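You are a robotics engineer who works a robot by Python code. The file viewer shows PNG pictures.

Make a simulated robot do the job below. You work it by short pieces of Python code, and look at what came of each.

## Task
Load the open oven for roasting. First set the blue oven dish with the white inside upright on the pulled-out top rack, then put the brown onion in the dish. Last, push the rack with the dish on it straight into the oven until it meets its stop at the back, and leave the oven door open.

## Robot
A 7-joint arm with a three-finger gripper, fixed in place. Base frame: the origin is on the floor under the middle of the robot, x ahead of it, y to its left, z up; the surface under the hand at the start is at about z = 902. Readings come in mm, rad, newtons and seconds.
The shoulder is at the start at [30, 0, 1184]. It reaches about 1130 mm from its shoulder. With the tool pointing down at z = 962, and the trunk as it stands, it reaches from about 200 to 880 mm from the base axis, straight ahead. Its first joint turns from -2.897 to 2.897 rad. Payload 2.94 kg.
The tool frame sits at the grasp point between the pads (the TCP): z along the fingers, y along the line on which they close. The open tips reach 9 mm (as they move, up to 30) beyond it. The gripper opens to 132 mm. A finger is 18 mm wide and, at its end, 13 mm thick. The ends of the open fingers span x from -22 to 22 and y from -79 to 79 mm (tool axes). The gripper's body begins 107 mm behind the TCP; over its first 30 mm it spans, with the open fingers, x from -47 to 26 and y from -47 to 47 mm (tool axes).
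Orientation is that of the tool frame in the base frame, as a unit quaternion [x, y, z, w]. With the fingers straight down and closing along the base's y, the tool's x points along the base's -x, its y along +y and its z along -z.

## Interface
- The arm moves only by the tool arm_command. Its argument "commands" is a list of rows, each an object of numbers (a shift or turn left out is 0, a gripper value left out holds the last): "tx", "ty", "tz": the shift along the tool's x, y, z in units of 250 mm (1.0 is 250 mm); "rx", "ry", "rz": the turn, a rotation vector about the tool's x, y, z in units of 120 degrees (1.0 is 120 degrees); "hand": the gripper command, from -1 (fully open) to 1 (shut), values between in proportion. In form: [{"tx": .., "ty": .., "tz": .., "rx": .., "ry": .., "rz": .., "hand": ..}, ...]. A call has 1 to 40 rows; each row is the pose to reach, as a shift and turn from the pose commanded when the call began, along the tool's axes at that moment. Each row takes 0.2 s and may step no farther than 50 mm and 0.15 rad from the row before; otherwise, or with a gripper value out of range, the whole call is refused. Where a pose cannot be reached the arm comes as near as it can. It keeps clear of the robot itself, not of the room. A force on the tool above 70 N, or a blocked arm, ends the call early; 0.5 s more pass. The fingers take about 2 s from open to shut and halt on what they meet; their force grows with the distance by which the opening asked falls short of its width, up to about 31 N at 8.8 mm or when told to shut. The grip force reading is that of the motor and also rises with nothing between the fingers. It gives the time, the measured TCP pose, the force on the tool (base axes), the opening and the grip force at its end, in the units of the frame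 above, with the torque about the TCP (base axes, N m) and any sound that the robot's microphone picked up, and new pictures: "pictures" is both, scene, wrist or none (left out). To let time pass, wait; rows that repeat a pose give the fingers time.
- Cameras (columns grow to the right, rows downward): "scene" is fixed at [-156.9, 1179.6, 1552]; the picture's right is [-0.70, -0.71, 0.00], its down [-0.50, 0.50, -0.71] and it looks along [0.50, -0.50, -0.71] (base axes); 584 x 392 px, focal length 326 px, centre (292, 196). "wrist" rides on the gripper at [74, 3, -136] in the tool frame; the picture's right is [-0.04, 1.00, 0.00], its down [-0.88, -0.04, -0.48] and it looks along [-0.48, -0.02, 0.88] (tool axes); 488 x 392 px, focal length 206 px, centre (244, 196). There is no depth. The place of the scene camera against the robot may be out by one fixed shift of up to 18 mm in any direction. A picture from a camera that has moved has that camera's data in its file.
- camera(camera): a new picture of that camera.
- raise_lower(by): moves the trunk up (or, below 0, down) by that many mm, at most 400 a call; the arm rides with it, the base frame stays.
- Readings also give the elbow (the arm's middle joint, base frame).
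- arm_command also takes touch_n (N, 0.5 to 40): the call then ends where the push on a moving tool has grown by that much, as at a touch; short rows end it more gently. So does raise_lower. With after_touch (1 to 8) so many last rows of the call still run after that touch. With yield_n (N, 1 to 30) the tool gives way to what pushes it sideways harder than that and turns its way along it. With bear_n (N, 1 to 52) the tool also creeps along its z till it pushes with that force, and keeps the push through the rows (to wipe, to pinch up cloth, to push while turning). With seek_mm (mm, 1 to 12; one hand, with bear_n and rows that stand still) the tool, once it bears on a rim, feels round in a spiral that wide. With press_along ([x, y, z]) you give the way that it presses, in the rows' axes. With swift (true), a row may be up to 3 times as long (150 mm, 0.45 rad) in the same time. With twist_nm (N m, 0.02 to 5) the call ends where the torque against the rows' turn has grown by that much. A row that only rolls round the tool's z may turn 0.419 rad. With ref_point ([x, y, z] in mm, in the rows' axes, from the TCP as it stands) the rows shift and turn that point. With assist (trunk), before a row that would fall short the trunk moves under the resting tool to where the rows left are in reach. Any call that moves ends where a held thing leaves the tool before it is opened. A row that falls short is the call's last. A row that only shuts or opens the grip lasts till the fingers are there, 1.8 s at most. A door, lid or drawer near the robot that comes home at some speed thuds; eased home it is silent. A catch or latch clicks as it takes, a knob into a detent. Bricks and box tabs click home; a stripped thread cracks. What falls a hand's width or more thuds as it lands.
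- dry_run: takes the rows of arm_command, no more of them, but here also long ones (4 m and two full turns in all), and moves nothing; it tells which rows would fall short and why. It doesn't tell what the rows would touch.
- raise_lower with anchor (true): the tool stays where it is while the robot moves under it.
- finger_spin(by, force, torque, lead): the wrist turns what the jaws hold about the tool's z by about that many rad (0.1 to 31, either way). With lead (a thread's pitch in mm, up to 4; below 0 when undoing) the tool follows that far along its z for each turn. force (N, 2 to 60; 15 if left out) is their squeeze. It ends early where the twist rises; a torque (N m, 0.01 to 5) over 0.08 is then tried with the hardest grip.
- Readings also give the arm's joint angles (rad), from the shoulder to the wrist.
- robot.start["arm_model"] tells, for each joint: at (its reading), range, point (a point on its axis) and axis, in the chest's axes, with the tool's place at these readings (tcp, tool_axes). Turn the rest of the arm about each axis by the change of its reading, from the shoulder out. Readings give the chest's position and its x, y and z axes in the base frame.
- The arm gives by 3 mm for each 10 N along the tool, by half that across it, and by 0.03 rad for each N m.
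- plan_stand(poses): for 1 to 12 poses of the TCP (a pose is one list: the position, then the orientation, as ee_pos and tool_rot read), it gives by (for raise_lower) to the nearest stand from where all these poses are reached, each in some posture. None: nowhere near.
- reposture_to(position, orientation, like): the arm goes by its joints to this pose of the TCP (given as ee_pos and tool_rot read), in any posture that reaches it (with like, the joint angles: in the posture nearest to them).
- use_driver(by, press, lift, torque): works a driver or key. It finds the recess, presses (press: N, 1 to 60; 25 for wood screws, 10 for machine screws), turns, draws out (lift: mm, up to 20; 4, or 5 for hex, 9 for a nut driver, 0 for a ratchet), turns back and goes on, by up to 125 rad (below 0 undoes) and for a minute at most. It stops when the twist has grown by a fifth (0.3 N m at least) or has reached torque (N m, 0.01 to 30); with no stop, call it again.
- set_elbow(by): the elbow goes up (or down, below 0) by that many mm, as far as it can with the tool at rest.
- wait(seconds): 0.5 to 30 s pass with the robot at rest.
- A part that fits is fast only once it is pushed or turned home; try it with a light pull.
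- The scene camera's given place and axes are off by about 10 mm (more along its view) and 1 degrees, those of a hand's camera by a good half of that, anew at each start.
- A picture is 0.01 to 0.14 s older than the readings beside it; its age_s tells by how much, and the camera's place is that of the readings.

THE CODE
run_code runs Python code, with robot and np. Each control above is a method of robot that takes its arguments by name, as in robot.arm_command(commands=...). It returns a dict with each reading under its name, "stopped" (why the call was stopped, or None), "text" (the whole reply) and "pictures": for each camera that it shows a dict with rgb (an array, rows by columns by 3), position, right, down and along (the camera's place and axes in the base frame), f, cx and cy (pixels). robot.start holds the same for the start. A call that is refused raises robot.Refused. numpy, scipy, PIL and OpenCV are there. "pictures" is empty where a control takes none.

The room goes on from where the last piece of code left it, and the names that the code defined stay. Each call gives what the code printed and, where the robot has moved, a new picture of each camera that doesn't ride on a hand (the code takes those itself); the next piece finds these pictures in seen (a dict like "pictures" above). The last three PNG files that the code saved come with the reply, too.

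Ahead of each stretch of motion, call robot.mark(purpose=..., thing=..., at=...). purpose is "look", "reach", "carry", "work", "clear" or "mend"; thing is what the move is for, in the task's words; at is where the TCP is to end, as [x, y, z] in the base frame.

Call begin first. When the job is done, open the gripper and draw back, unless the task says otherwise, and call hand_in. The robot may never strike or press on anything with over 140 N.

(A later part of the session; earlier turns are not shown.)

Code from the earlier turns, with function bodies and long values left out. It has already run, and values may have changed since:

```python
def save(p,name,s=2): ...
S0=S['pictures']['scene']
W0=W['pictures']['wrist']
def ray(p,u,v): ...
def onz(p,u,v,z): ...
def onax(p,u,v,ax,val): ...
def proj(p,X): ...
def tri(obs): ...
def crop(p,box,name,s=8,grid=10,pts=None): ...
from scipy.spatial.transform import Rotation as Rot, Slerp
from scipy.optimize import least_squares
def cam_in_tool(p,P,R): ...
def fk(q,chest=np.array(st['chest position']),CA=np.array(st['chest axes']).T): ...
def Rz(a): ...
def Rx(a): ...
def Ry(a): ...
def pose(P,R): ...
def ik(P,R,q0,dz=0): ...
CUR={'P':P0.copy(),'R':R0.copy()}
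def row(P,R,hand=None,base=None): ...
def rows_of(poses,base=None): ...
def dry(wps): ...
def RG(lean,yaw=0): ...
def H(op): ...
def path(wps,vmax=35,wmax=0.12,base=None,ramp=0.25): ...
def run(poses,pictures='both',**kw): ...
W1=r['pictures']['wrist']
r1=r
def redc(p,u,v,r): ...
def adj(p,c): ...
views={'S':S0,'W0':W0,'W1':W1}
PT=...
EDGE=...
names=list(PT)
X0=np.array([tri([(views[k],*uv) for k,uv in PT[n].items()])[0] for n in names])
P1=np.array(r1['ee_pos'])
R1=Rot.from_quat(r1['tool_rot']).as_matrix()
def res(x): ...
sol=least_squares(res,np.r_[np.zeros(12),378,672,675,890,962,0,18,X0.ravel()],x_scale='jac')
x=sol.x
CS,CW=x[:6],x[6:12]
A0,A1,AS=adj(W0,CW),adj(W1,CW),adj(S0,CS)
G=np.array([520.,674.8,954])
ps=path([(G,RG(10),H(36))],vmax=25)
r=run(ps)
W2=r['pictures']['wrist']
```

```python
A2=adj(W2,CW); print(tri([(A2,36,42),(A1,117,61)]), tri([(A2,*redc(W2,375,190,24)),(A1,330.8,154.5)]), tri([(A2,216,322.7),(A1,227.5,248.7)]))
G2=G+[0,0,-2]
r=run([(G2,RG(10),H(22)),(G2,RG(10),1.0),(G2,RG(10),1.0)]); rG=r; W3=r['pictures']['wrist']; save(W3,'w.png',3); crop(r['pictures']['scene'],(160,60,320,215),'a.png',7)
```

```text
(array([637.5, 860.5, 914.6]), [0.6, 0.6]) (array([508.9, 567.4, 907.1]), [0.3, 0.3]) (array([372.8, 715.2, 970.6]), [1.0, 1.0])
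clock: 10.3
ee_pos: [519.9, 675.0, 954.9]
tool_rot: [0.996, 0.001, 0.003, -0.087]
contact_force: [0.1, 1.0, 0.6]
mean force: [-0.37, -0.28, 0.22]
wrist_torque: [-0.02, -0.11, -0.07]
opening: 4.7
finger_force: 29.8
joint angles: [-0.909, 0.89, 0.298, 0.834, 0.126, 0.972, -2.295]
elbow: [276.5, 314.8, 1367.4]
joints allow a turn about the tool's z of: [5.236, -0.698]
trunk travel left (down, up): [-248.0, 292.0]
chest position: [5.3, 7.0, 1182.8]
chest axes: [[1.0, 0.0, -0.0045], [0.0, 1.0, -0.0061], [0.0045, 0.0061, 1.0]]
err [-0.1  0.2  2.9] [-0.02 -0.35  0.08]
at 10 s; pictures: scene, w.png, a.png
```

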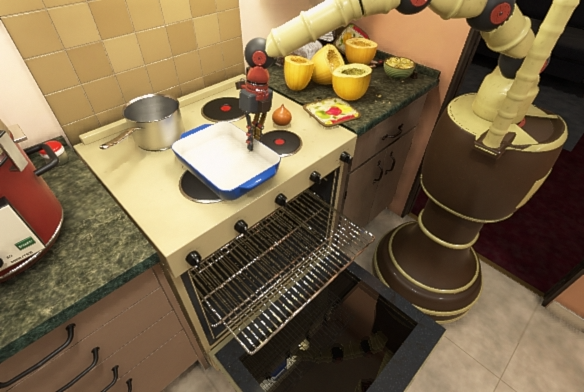

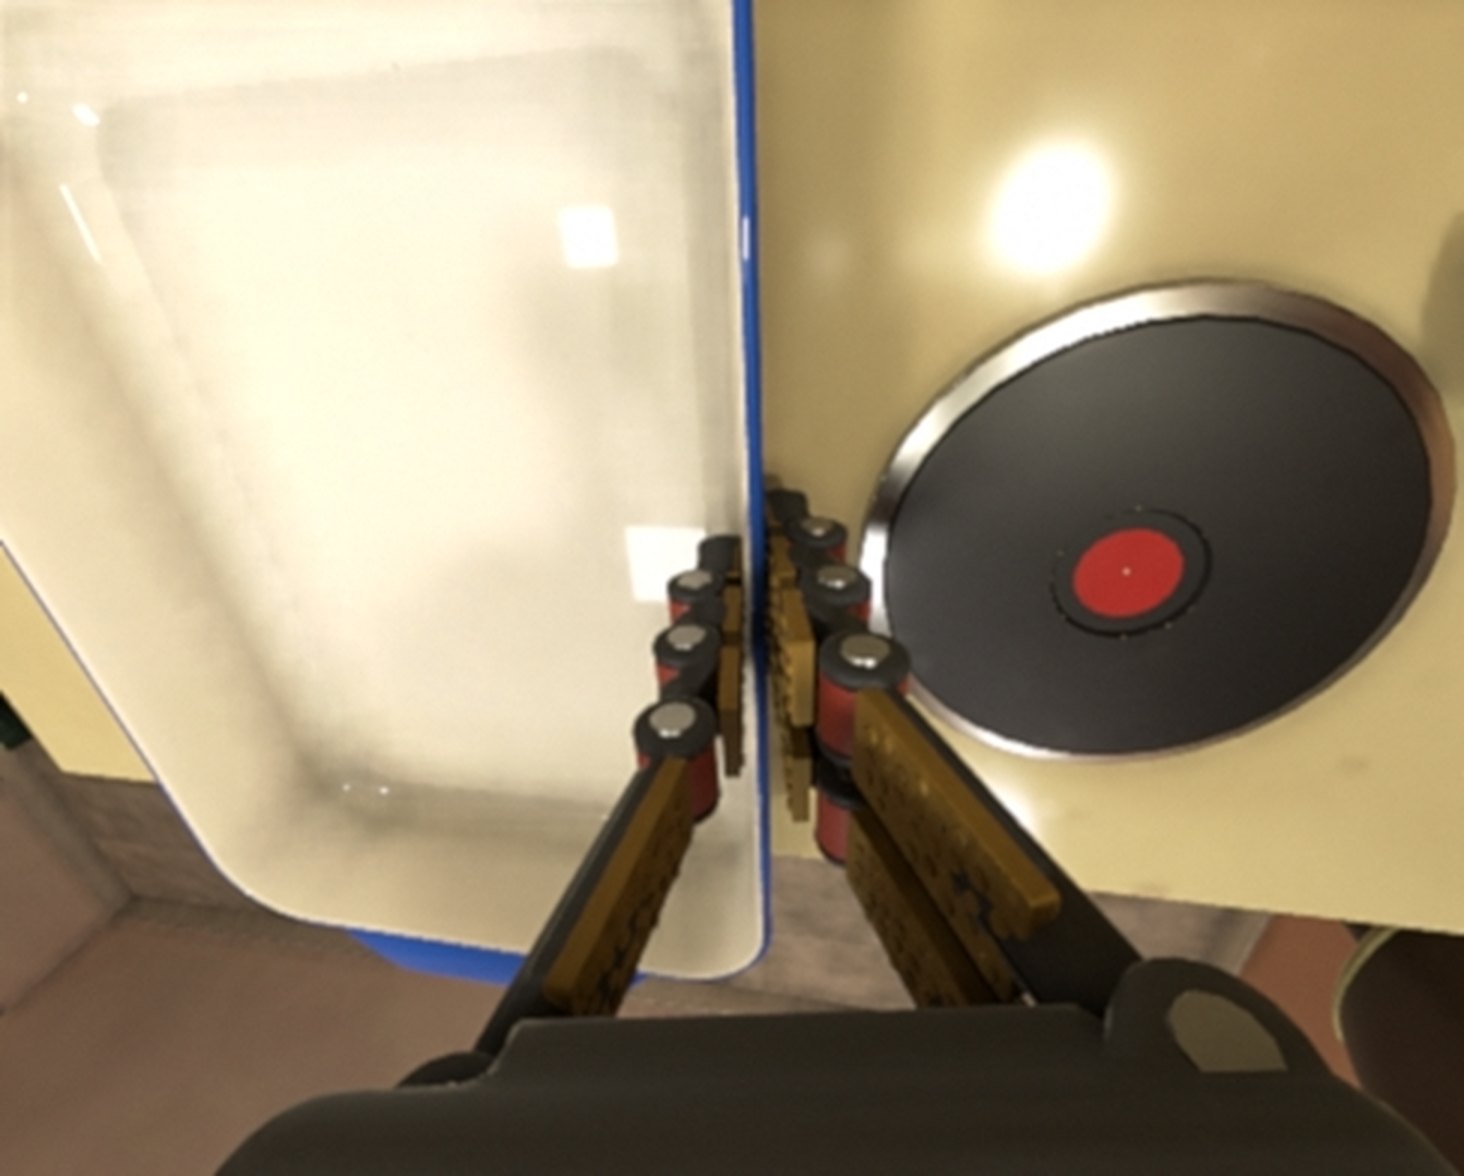

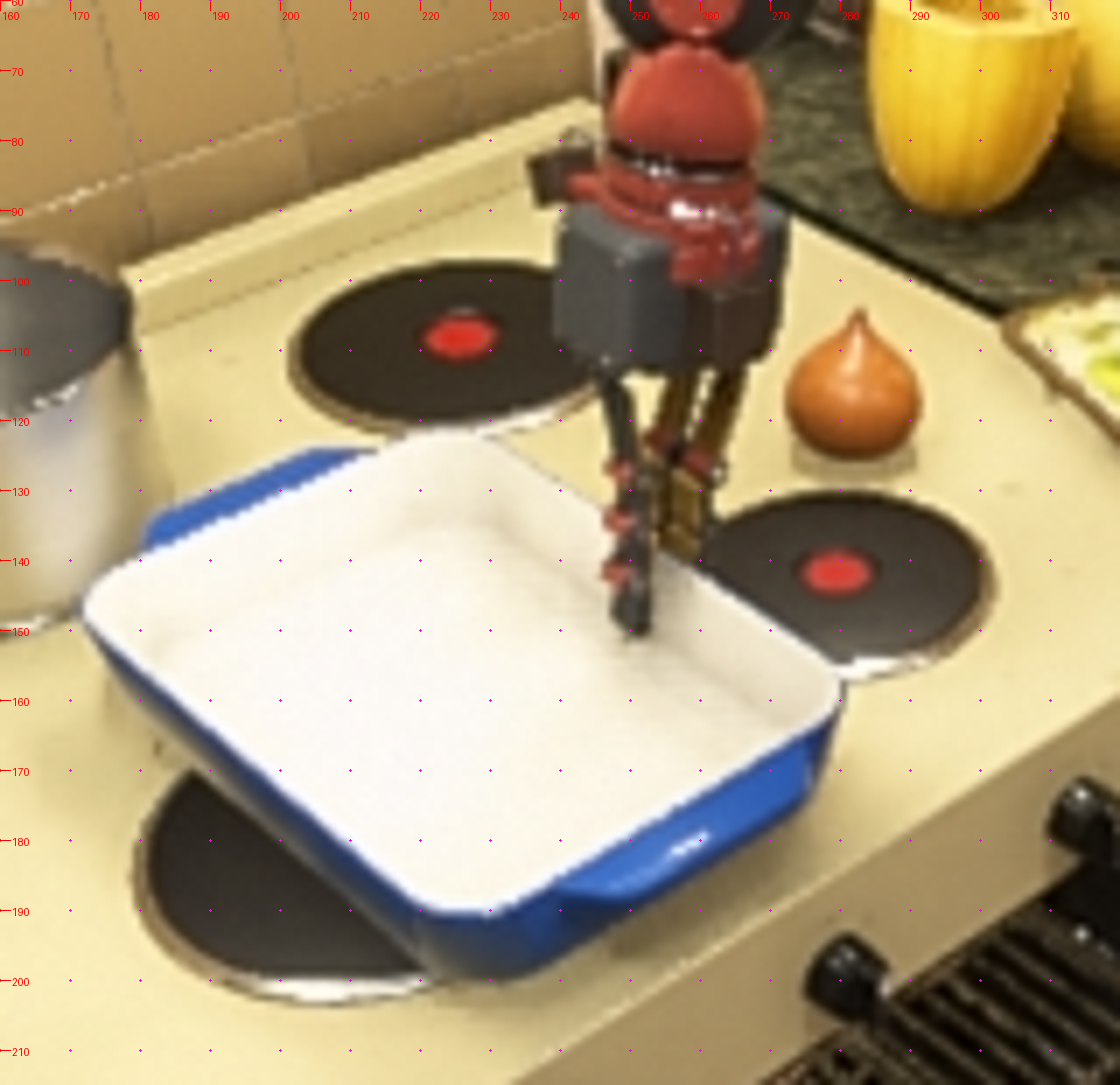

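```python
robot.mark(purpose='carry',thing='blue oven dish',at=[205,705,605])
ps=path([((514,672,1005),RG(11),1.0)],vmax=10)
r=run(ps); rL=r; W4=r['pictures']['wrist']; save(W4,'w.png',3); crop(r['pictures']['scene'],(150,50,320,215),'a.png',7)
```

```text
clock: 12.6
ee_pos: [514.5, 670.6, 1008.0]
tool_rot: [0.995, 0.001, 0.003, -0.097]
contact_force: [-0.8, -0.5, -13.9]
wrist_torque: [-1.09, 0.1, 0.13]
opening: 15.3
finger_force: 29.9
joint angles: [-0.908, 0.794, 0.298, 0.888, 0.138, 1.0, -2.302]
elbow: [261.0, 297.7, 1406.6]
joints allow a turn about the tool's z of: [5.236, -0.698]
trunk travel left (down, up): [-248.0, 292.0]
chest position: [6.4, 9.1, 1183.0]
chest axes: [[1.0, -0.0001, -0.0057], [0.0, 1.0, -0.0078], [0.0057, 0.0078, 1.0]]
err [ 0.5 -1.4  3. ] [ 0.14 -0.35  0.08]
at 13 s; pictures: scene, w.png, a.png
```

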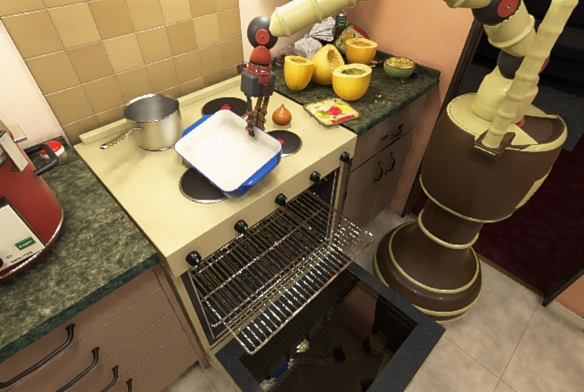

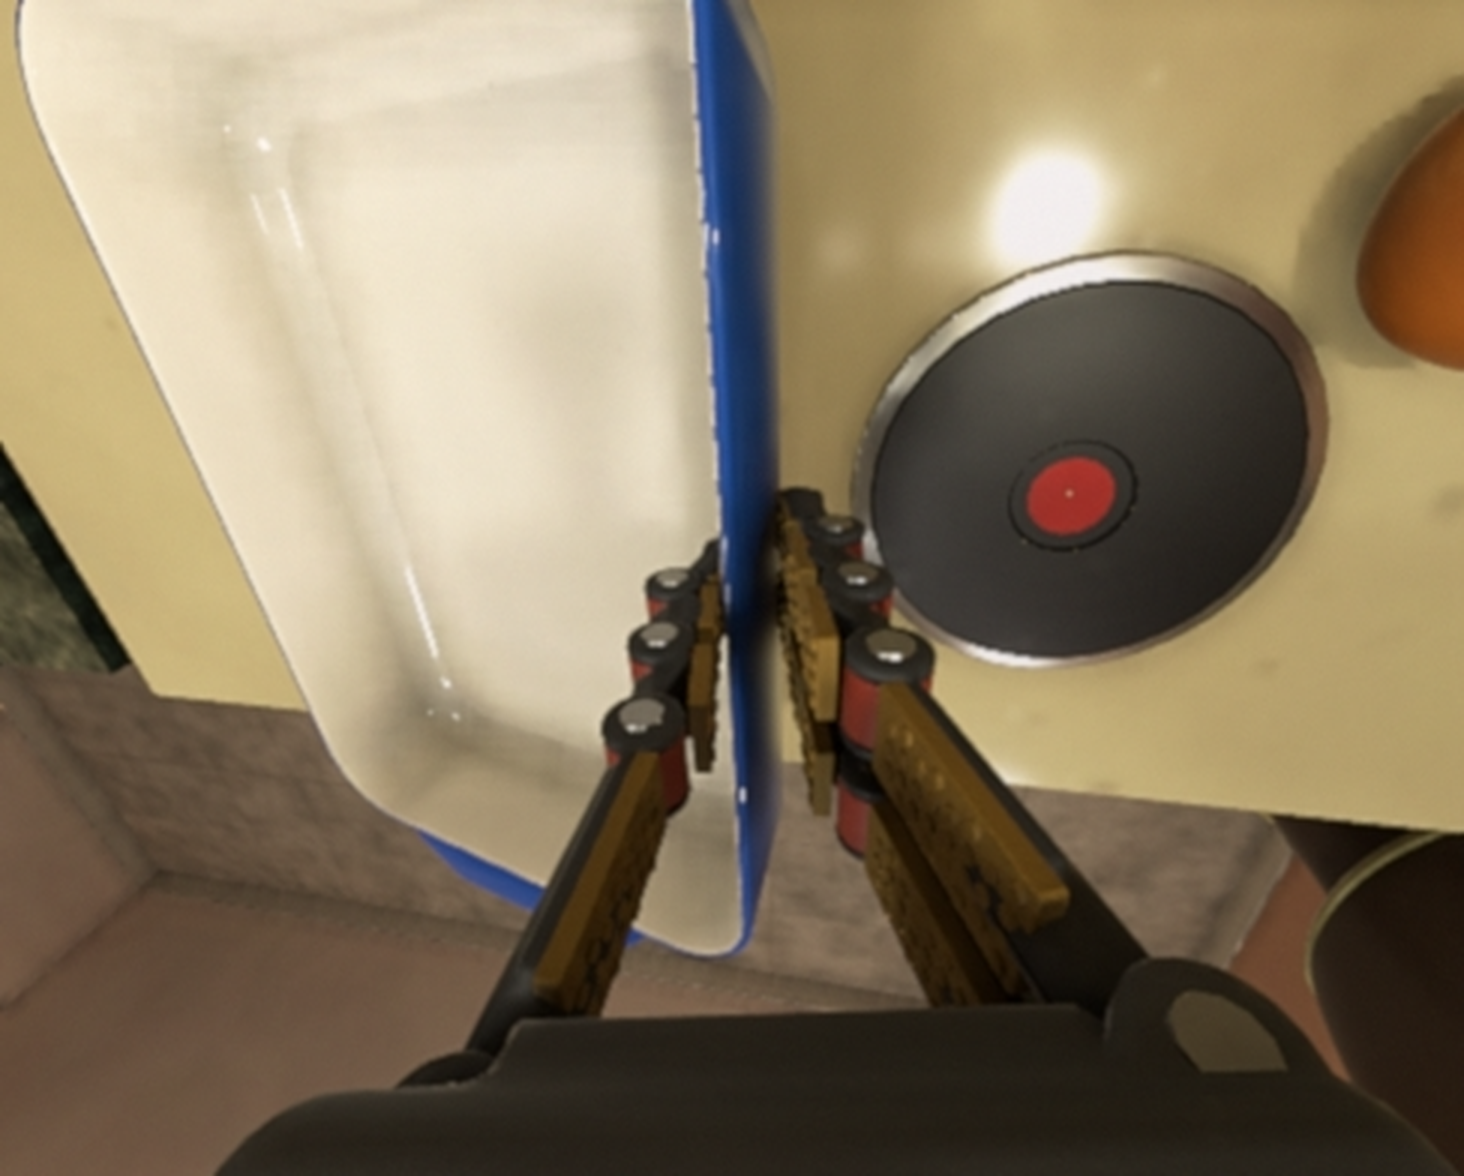

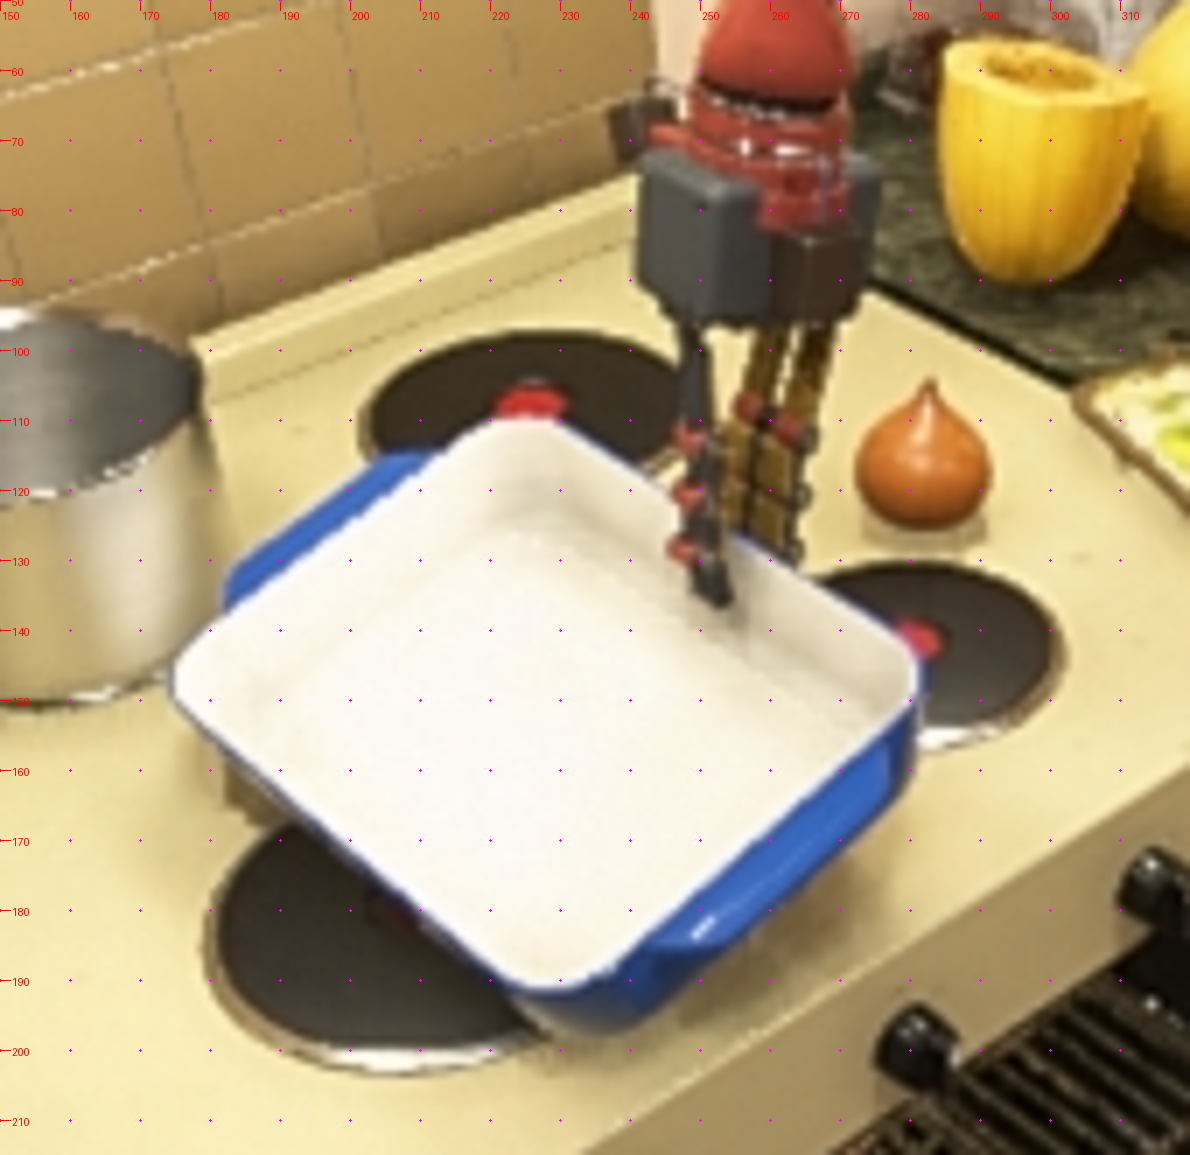

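```python
def rim(a=147.7,b=108.5,rc=33,z=60,n=400):
    pts=[]
    for cx,cy,a0 in [(a-rc,b-rc,0),(-a+rc,b-rc,90),(-a+rc,-b+rc,180),(a-rc,-b+rc,270)]:
        for t in np.radians(np.linspace(a0,a0+90,12)): pts.append([cx+rc*np.cos(t),cy+rc*np.sin(t),z])
    pts=np.array(pts+[pts[0]]); s=np.r_[0,np.cumsum(np.linalg.norm(np.diff(pts,axis=0),axis=1))]; u=np.linspace(0,s[-1],n)
    return np.array([np.interp(u,s,pts[:,i]) for i in range(3)]).T
RIM=rim()
def segd(uv,q):
    a=uv[:-1]; d=uv[1:]-a; t=np.clip(((q-a)*d).sum(1)/((d*d).sum(1)+1e-9),0,1); e=a+d*t[:,None]-q; i=np.argmin((e*e).sum(1))
    return (e[i,0]*d[i,1]-e[i,1]*d[i,0])/(np.linalg.norm(d[i])+1e-9)
def fitdish(obs,x0):
    def f(x):
        X=RIM@Rot.from_rotvec(x[3:]).as_matrix().T+x[:3]; o=[]
        for p,pts in obs:
            uv=proj(p,X); o+=[segd(uv,np.array(q)) for q in pts]
        return np.array(o)
    s=least_squares(f,x0,x_scale=[1,1,1,.01,.01,.01],loss='soft_l1'); return s.x,np.sqrt(np.mean(s.fun**2))
A4=adj(W4,CW); S4=adj(rL['pictures']['scene'],CS)
wp=np.array([(18,40),(62,190),(150,375),(240,560),(325,742),(370,800),(500,865),(660,945),(715,955),(750,925),(735,600),(718,250),(706,20)])/3
sp=np.array([(172,685),(300,812),(480,965),(545,995),(640,955),(870,752),(922,685),(850,595),(600,435),(510,415),(430,458),(225,612)])/7+[150,50]
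xd,e=fitdish([(A4,wp),(S4,sp)],np.array([515,765,935,-0.25,0,0])); print(xd[:3],np.degrees(xd[3:]),e)
Rd=Rot.from_rotvec(xd[3:]).as_matrix()
for nm,q in dict(com=(0,0,19),nearrim=(0,-106,60),farbottom=(0,82,0),farbottom2=(0,90,2),farrim=(0,108,60),c1=(120,85,0),c2=(-120,85,0)).items():
    X=xd[:3]+Rd@q; print(nm,X.round(1),(Rot.from_quat(rL['tool_rot']).as_matrix().T@(X-rL['ee_pos'])).round(1))
crop(A4,(0,0,488,392),'w.png',3,0,proj(A4,RIM[::4]@Rd.T+xd[:3])); crop(S4,(150,50,320,215),'a.png',7,0,proj(S4,RIM[::4]@Rd.T+xd[:3]))
crop(W4,(190,140,330,300),'b.png',8)
```

```text
[510.3042578  762.96456884 936.40428643] [-14.48758045  -0.66268596   0.06621681] 0.5486484641558814
com [510.1 767.7 954.8] [ -4.6 -85.   70.9]
nearrim [ 509.6  675.3 1021. ] [ -4.8  -7.2 -11.9]
farbottom [510.3 842.4 915.9] [  -4.5 -150.7  123.5]
farbottom2 [510.3 850.6 915.8] [  -4.5 -158.8  125.2]
farrim [509.6 882.5 967.5] [  -4.8 -200.1   80.7]
c1 [630.3 845.6 916.5] [ 115.5 -153.7  124.2]
c2 [390.3 844.9 913.8] [-124.5 -153.2  125.4]
at 13 s; pictures: w.png, a.png, b.png
```

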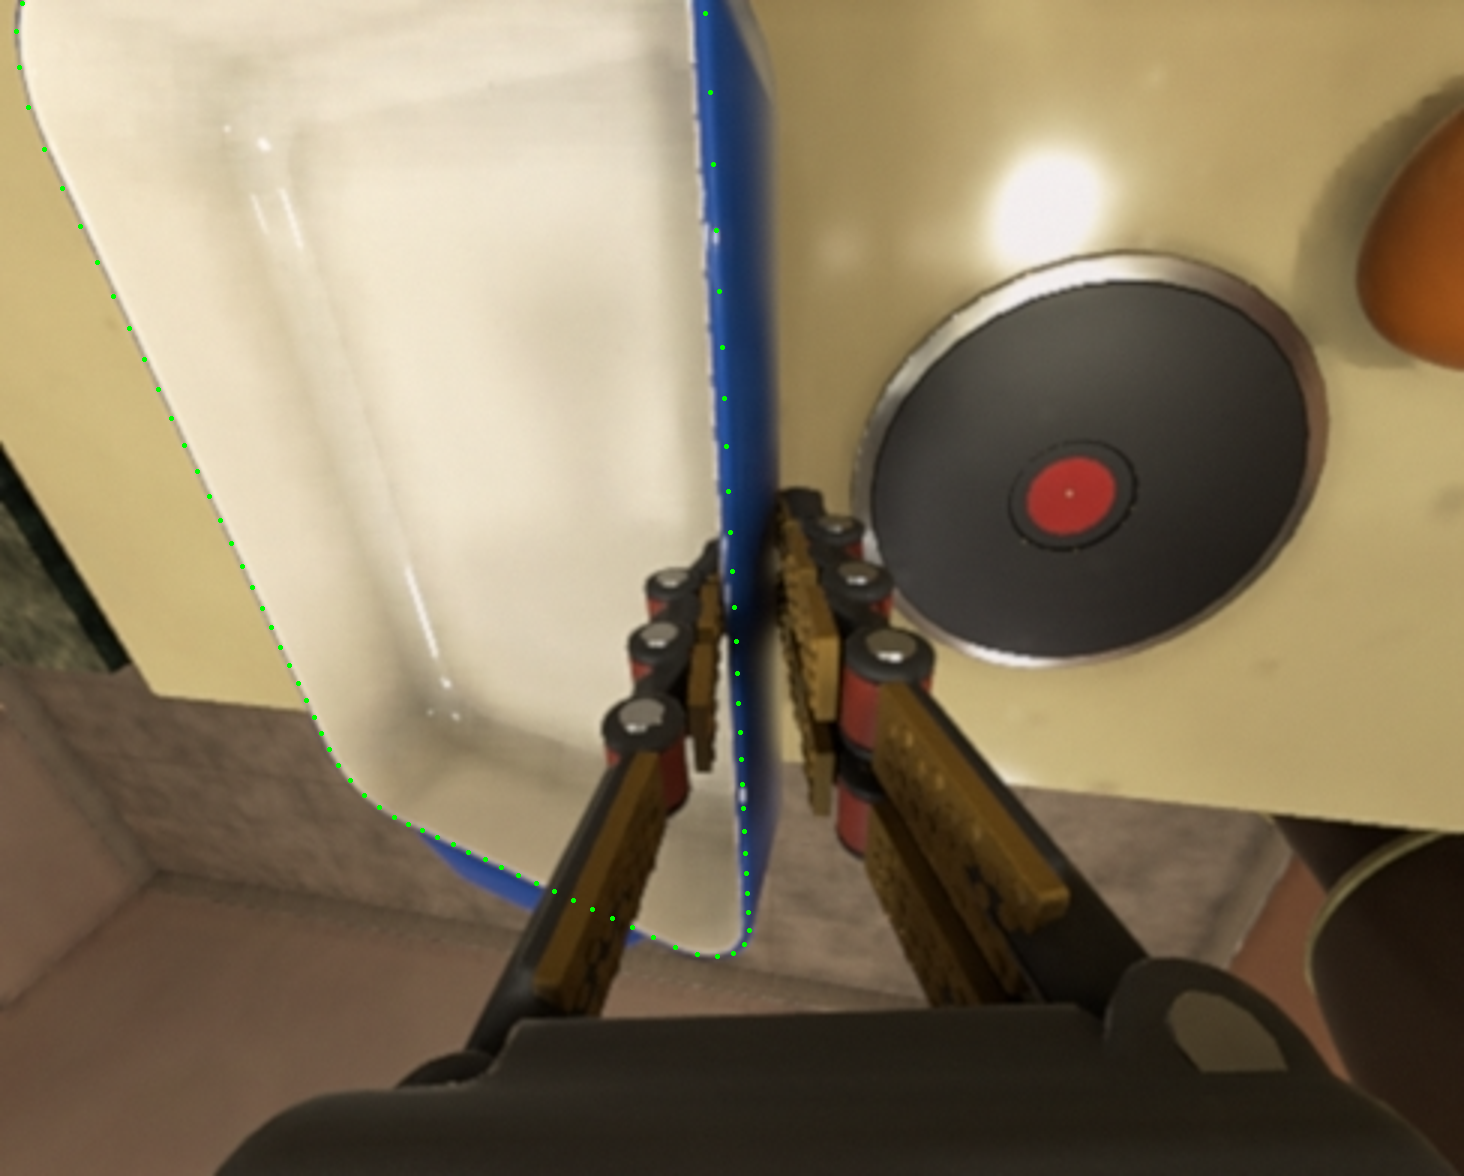

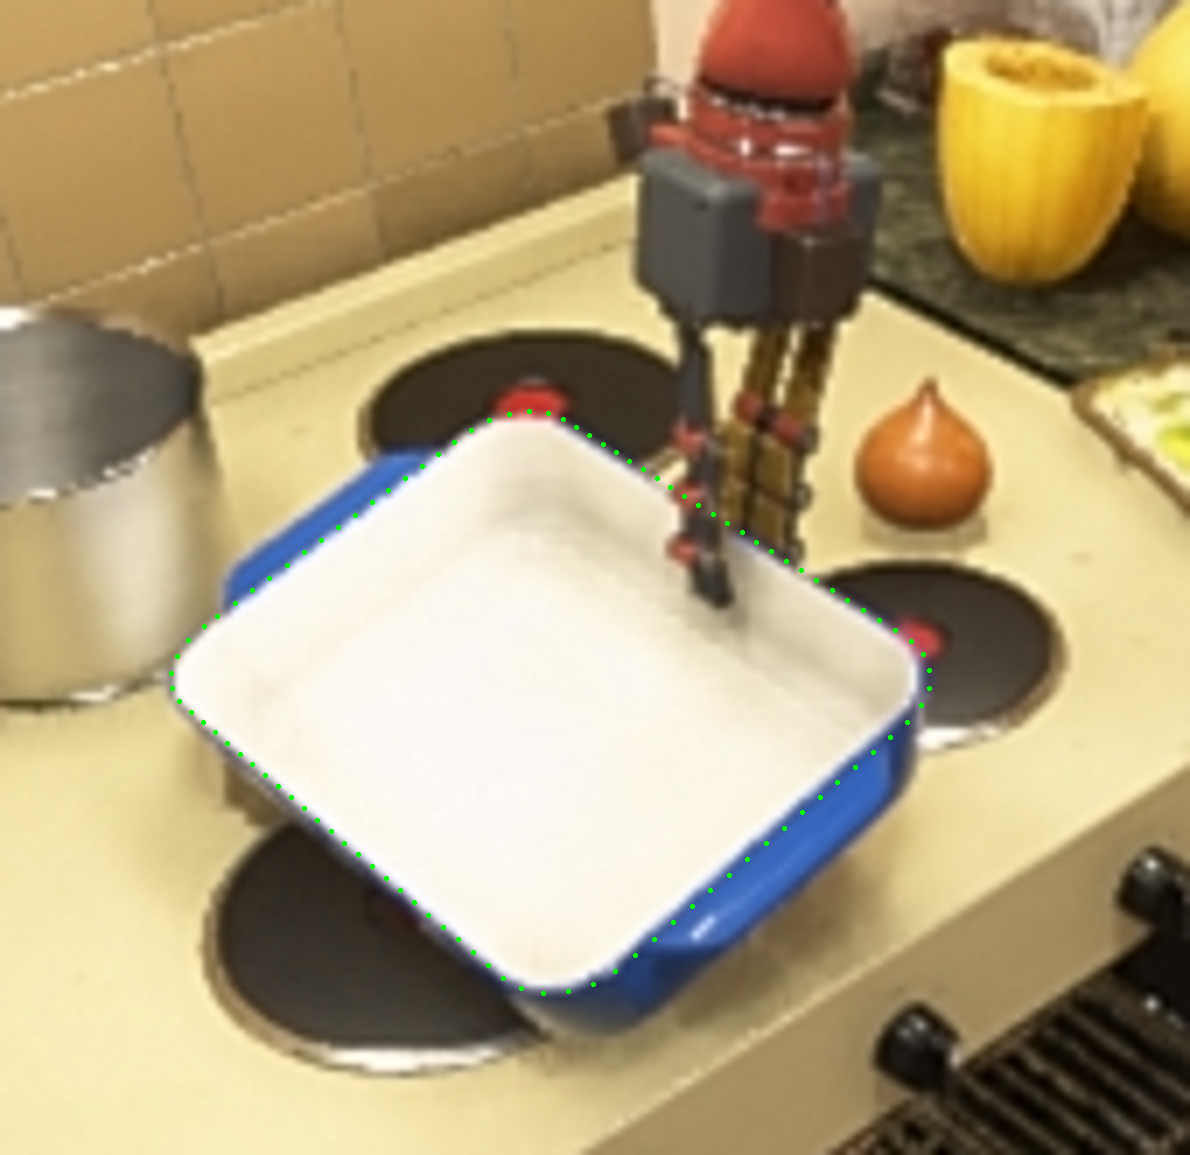

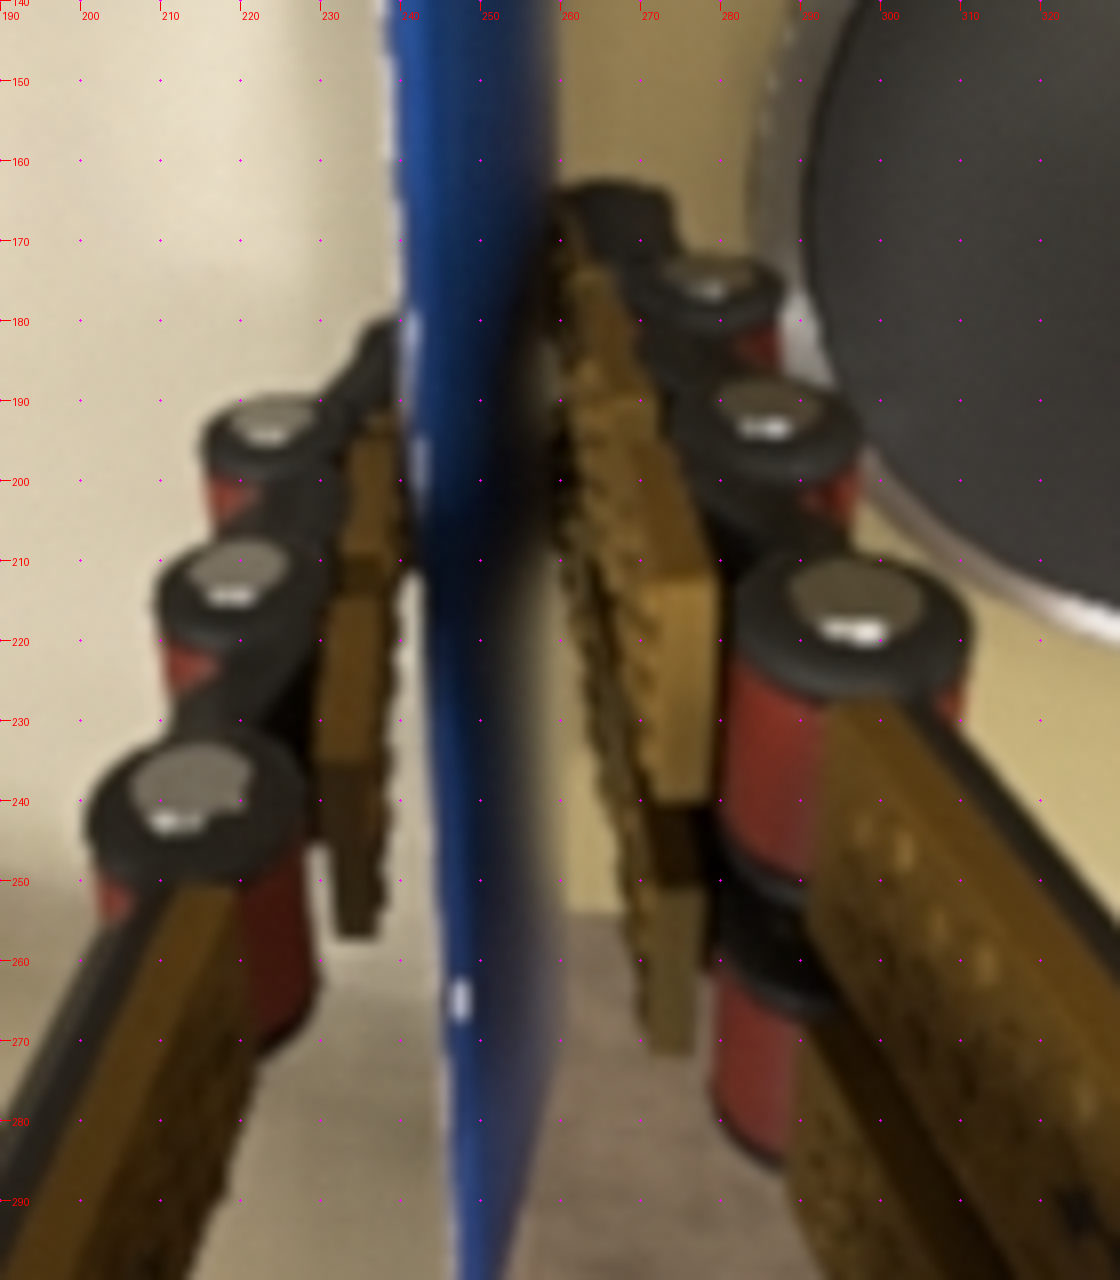

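```python
w=robot.wait(seconds=0.5); print(w['text'])
def edge_off(th):
    t=np.radians(th); u,wv,rr=193,-33,15
    return u*np.cos(t)+wv*np.sin(t), -u*np.sin(t)+wv*np.cos(t)-rr
qc=np.array(w['joint angles'])
for xe,ye,yaw in [(510,760,0),(480,740,0),(460,720,0),(450,740,-15),(450,700,-15),(440,740,-30)]:
    h,v=edge_off(43); P=np.array([xe,ye,902-v])-Rz(yaw)@[0,h,0]
    print((xe,ye,yaw),P.round(),ik(P,RG(-25,yaw),qc),dry([(P,RG(-25,yaw))]))
```

```text
clock: 13.1
ee_pos: [514.3, 670.8, 1007.7]
tool_rot: [0.995, 0.002, 0.002, -0.099]
contact_force: [0.3, 0.0, -13.7]
mean force: [-0.05, -0.46, -14.35]
wrist_torque: [-1.11, -0.02, 0.1]
opening: 15.3
finger_force: 29.9
joint angles: [-0.908, 0.792, 0.3, 0.89, 0.141, 0.995, -2.306]
elbow: [260.5, 297.1, 1407.3]
trunk travel left (down, up): [-248.0, 292.0]
chest position: [6.4, 9.1, 1183.0]
chest axes: [[1.0, 0.0, -0.0056], [0.0, 1.0, -0.0078], [0.0056, 0.0078, 1.0]]
(510, 760, 0) [ 510.  641. 1073.] (array([-1.01,  1.42, -0.18,  0.28, -0.25,  1.93, -2.2 ]), np.float64(29.4)) would fall short: row 1 (row 1: the arm is stretched; short by 24.0 mm and 0.209 rad; no clear posture reaches the last pose from here; it does with the tool turned by [0.524, 0.0, 0.0] rad about the base axes; with assist the robot looks for a place from which the rows are in reach)
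(480, 740, 0) [ 480.  621. 1073.] (array([-1.02,  1.42, -0.18,  0.28, -0.24,  1.98, -2.18]), np.float64(3.9)) would fall short: row 1 (row 1: the arm is stretched; short by 4.0 mm and 0.035 rad; the last pose is in reach with the trunk moved by 50.0 mm; with assist the robot looks for a place from which the rows are in reach)
(460, 720, 0) [ 460.  601. 1073.] (array([-1.03,  1.09,  0.05,  0.59, -0.23,  1.78, -2.12]), np.float64(0.0)) every row is in reach
(450, 740, -15) [ 419.  625. 1073.] (array([-1.05,  1.19, -0.01,  0.49, -0.11,  1.9 , -1.84]), np.float64(0.0)) every row is in reach
(450, 700, -15) [ 419.  585. 1073.] (array([-1.03,  0.96,  0.14,  0.73, -0.12,  1.74, -1.85]), np.float64(0.0)) every row is in reach
(440, 740, -30) [ 381.  637. 1073.] (array([-1.06,  1.14,  0.02,  0.54,  0.01,  1.88, -1.55]), np.float64(0.0)) every row is in reach
at 13 s; pictures: scene
```

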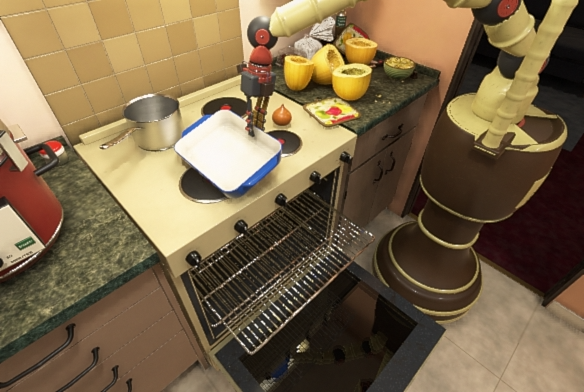

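```python
def ease(n,ramp=0.3):
    u=(np.arange(n)+0.5)/n; v=np.minimum(1,np.minimum(u,1-u)/ramp); return np.cumsum(v)/v.sum()
def tiltpose(s):
    th=15+31*s; lean=11-41*s; xe=514-54*s; ye=850-160*s; ze=np.interp(ye,[730,775],[902,910])
    h,v=edge_off(th); return (np.array([xe,ye-h,ze-v-2]),RG(lean),1.0)
print(tiltpose(0)[0],CUR['P'])
ps=[tiltpose(s) for s in ease(20)]
t=robot.dry_run(commands=rows_of(ps))['text']; print(t)
if t.startswith('every'):
    robot.mark(purpose='carry',thing='blue oven dish',at=[205,705,605])
    r=run(ps); rT=r; W5=r['pictures']['wrist']; save(W5,'w.png',3); crop(r['pictures']['scene'],(170,30,360,215),'a.png',6)
```

```text
[ 514.          672.11734401 1004.82762797] [ 514.  672. 1005.]
every row is in reach
clock: 17.6
ee_pos: [459.4, 579.4, 1077.9]
tool_rot: [0.966, -0.001, -0.001, 0.259]
contact_force: [0.1, -0.5, -16.6]
wrist_torque: [-0.95, -0.07, -0.04]
opening: 6.4
finger_force: 31.3
joint angles: [-1.028, 1.009, 0.094, 0.681, -0.267, 1.799, -2.114]
elbow: [239.5, 348.1, 1366.3]
joints allow a turn about the tool's z of: [5.061, -0.873]
trunk travel left (down, up): [-248.0, 292.0]
chest position: [6.4, 10.1, 1183.6]
chest axes: [[1.0, 0.0, -0.0053], [0.0, 1.0, -0.0085], [0.0053, 0.0085, 0.9999]]
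err [-0.6 -0.3  1.1] [-0.02  0.08 -0.14]
at 18 s; pictures: scene, w.png, a.png
```

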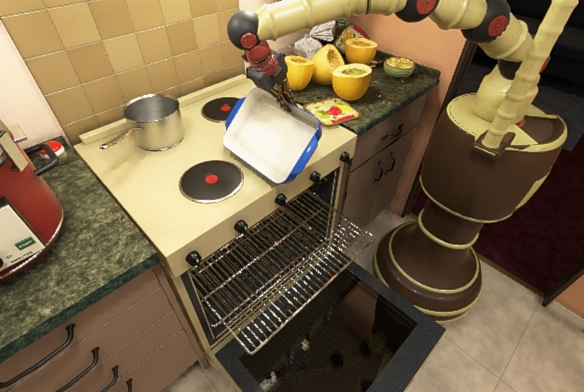

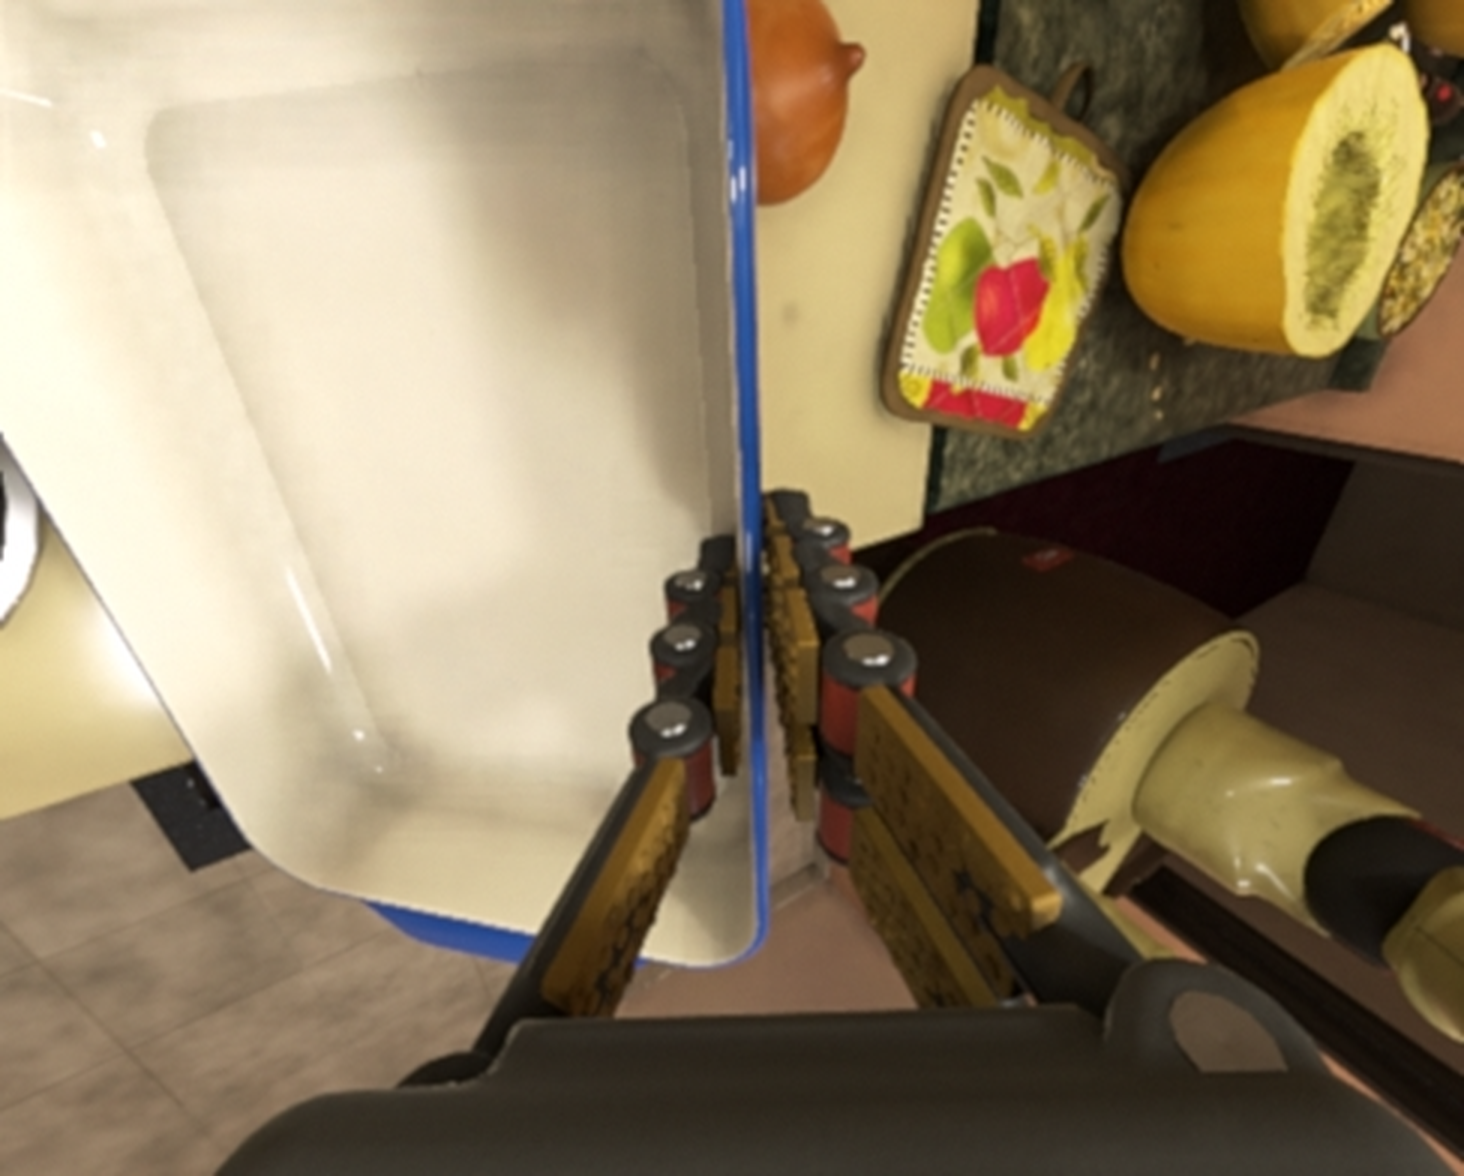

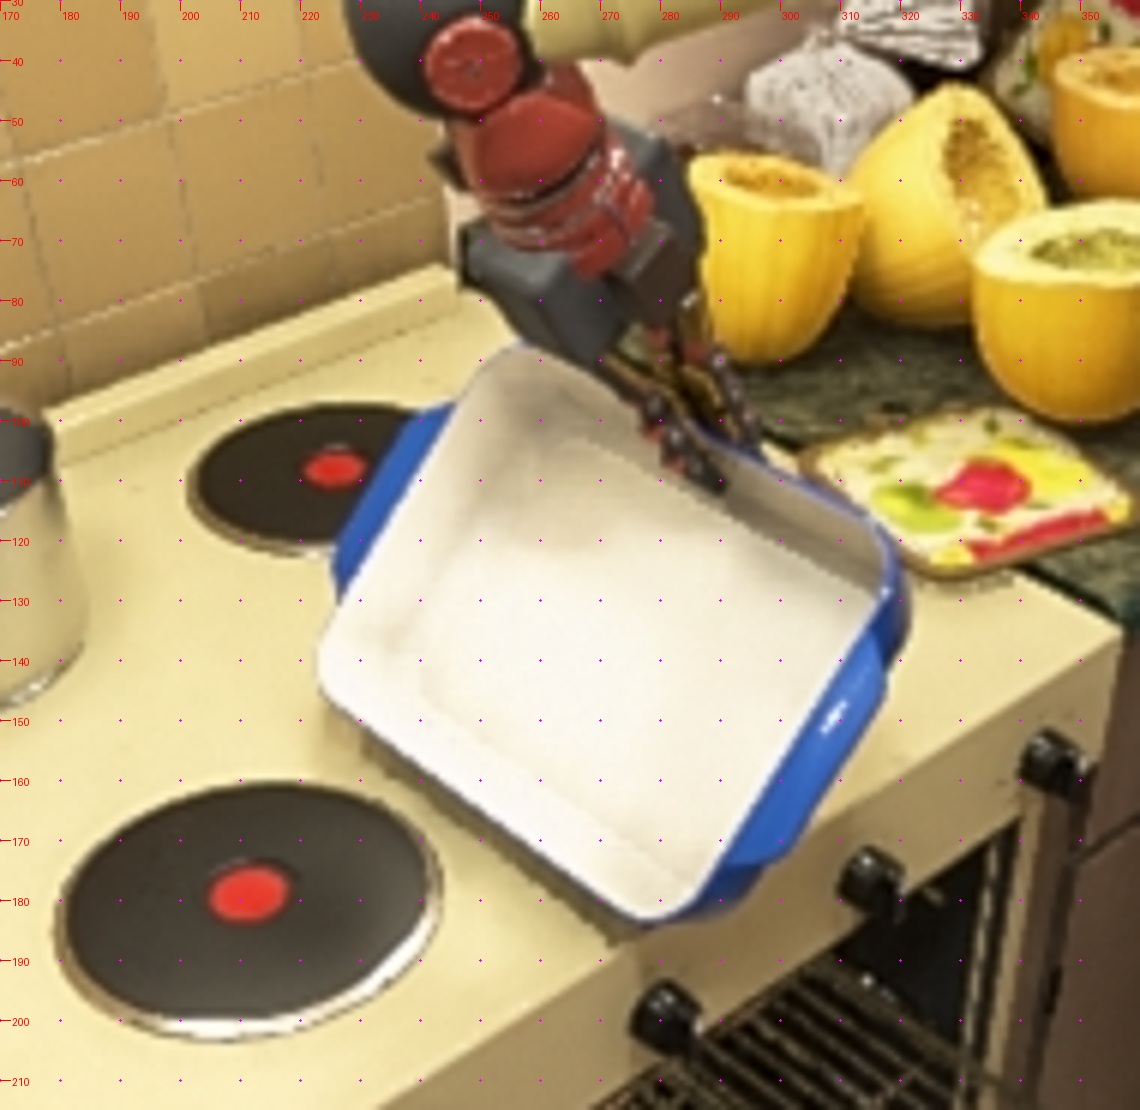

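```python
A5=adj(W5,CW); S5=adj(rT['pictures']['scene'],CS)
wp=np.array([(5,445),(100,610),(195,760),(250,848),(320,888),(500,932),(680,966),(745,958),(762,920),(752,500),(745,250),(736,20)])/3
sp=np.array([(317,665),(345,715),(500,825),(640,923),(695,900),(870,632),(893,580),(850,505),(570,360),(520,343),(455,400),(342,597)])/6+[170,30]
xd,e=fitdish([(A5,wp),(S5,sp)],np.array([455,630,970,-0.75,0,0])); print(xd[:3],np.degrees(xd[3:]),e)
Rd=Rot.from_rotvec(xd[3:]).as_matrix(); Rt=Rot.from_quat(rT['tool_rot']).as_matrix()
DR=Rt.T@Rd; DP=Rt.T@(xd[:3]-rT['ee_pos']); print(DP, DP+DR@[0,-106,60], Rd.T@(xd[:3]-rT['ee_pos']))
print('onion tip',tri([(A5,862/3,52/3),(AS,282.7,104.3)]))
DISH=np.vstack([RIM[::5],rim(139,100,25,12)[::5],rim(135,96,22,4)[::5],rim(126,87,14,0)[::5],[[s*174,y,58] for s in(-1,1) for y in(-45,0,45)]])
def boxd(X,lo_,hi_): return np.linalg.norm(np.maximum(0,np.maximum(np.array(lo_)-X,X-np.array(hi_))),axis=1).min()
def clear(P,R):
    X=(DISH@DR.T+DP)@R.T+P
    return dict(stove=round(boxd(X,(356,328,800),(990,1085,910))),knobs=round(boxd(X,(322,380,828),(360,1050,872))),onion=round(boxd(X,(555,440,902),(630,518,990))),zmin=round(X[:,2].min()),xmax=round(X[:,0].max()))
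wps=[((410,590,1108),RG(-30,-15),1.0),((250,650,1112),RG(-30,-60),1.0),((135,695,1075),RG(-30,-88),1.0),((120,700,980),RG(-30,-90),1.0),((128,700,860),RG(-30,-90),1.0),((140,700,765),RG(-30,-90),1.0)]
psC=path(wps,vmax=26,wmax=0.08,ramp=0.15); print(len(psC))
for p in psC[::2]: print(p[0].round(),clear(p[0],p[1]))
print(robot.dry_run(commands=rows_of(psC))['text'])
print(dry(wps+[((140,700,725),RG(-30,-90)),((170,700,675),RG(-10,-90)),((205,700,603),RG(10,-90))]))
```

```text
[457.89979729 625.6057175  971.4035444 ] [-42.96017467   0.24298224  -0.1387081 ] 0.44144170341527195
[ -1.46282366 -93.28296229  69.10038413] [ -1.32640077  -3.41420732 -13.11633113] [ -1.35366113 106.38996273 -46.45489669]
onion tip (array([600.1, 467.1, 975.9]), [0.4, 0.4])
37
[ 459.  580. 1078.] {'stove': 0, 'knobs': 37, 'onion': 59, 'zmin': 909, 'xmax': 632}
[ 448.  582. 1087.] {'stove': 8, 'knobs': 46, 'onion': 62, 'zmin': 918, 'xmax': 628}
[ 426.  586. 1103.] {'stove': 24, 'knobs': 62, 'onion': 67, 'zmin': 934, 'xmax': 617}
[ 395.  594. 1109.] {'stove': 30, 'knobs': 68, 'onion': 71, 'zmin': 940, 'xmax': 597}
[ 364.  604. 1110.] {'stove': 31, 'knobs': 69, 'onion': 83, 'zmin': 941, 'xmax': 572}
[ 332.  617. 1111.] {'stove': 32, 'knobs': 70, 'onion': 90, 'zmin': 942, 'xmax': 542}
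[ 300.  630. 1112.] {'stove': 33, 'knobs': 71, 'onion': 88, 'zmin': 943, 'xmax': 510}
[ 267.  644. 1112.] {'stove': 33, 'knobs': 71, 'onion': 109, 'zmin': 943, 'xmax': 475}
[ 230.  658. 1111.] {'stove': 32, 'knobs': 70, 'onion': 147, 'zmin': 942, 'xmax': 432}
[ 185.  676. 1102.] {'stove': 33, 'knobs': 61, 'onion': 194, 'zmin': 933, 'xmax': 374}
[ 147.  691. 1086.] {'stove': 52, 'knobs': 62, 'onion': 242, 'zmin': 917, 'xmax': 322}
[ 130.  697. 1061.] {'stove': 59, 'knobs': 57, 'onion': 264, 'zmin': 891, 'xmax': 298}
[ 121.  700. 1004.] {'stove': 68, 'knobs': 34, 'onion': 277, 'zmin': 835, 'xmax': 288}
[121. 700. 951.] {'stove': 69, 'knobs': 37, 'onion': 289, 'zmin': 782, 'xmax': 287}
[124. 700. 899.] {'stove': 75, 'knobs': 69, 'onion': 305, 'zmin': 730, 'xmax': 291}
[129. 700. 848.] {'stove': 106, 'knobs': 103, 'onion': 327, 'zmin': 679, 'xmax': 296}
[135. 700. 802.] {'stove': 136, 'knobs': 133, 'onion': 351, 'zmin': 633, 'xmax': 301}
[139. 700. 774.] {'stove': 153, 'knobs': 151, 'onion': 367, 'zmin': 605, 'xmax': 305}
[140. 700. 765.] {'stove': 159, 'knobs': 156, 'onion': 372, 'zmin': 596, 'xmax': 307}
every row is in reach
every row is in reach
at 18 s; pictures: scene
```

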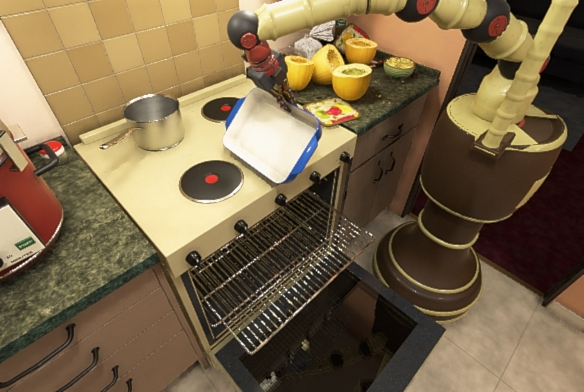

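```python
robot.mark(purpose='carry',thing='blue oven dish',at=[205,703,605])
r=run(psC); rC=r; W6=r['pictures']['wrist']; save(W6,'w.png',3); crop(r['pictures']['scene'],(220,90,440,360),'a.png',5)
```

```text
clock: 26.0
ee_pos: [141.8, 701.5, 764.8]
tool_rot: [0.683, -0.682, -0.187, 0.182]
contact_force: [-0.4, 0.6, -17.5]
wrist_torque: [-0.06, 0.94, 0.04]
opening: 7.0
finger_force: 30.8
joint angles: [-1.232, 1.045, 0.41, 0.941, 0.6, 1.009, -0.735]
elbow: [168.6, 394.3, 1278.4]
joints allow a turn about the tool's z of: [3.665, -2.269]
trunk travel left (down, up): [-248.0, 292.0]
chest position: [4.5, 10.6, 1182.2]
chest axes: [[1.0, 0.0, -0.0031], [0.0, 1.0, -0.009], [0.0031, 0.009, 1.0]]
err [ 1.8  1.5 -0.2] [ 0.41  0.25 -0.03]
at 26 s; pictures: scene, w.png, a.png
```

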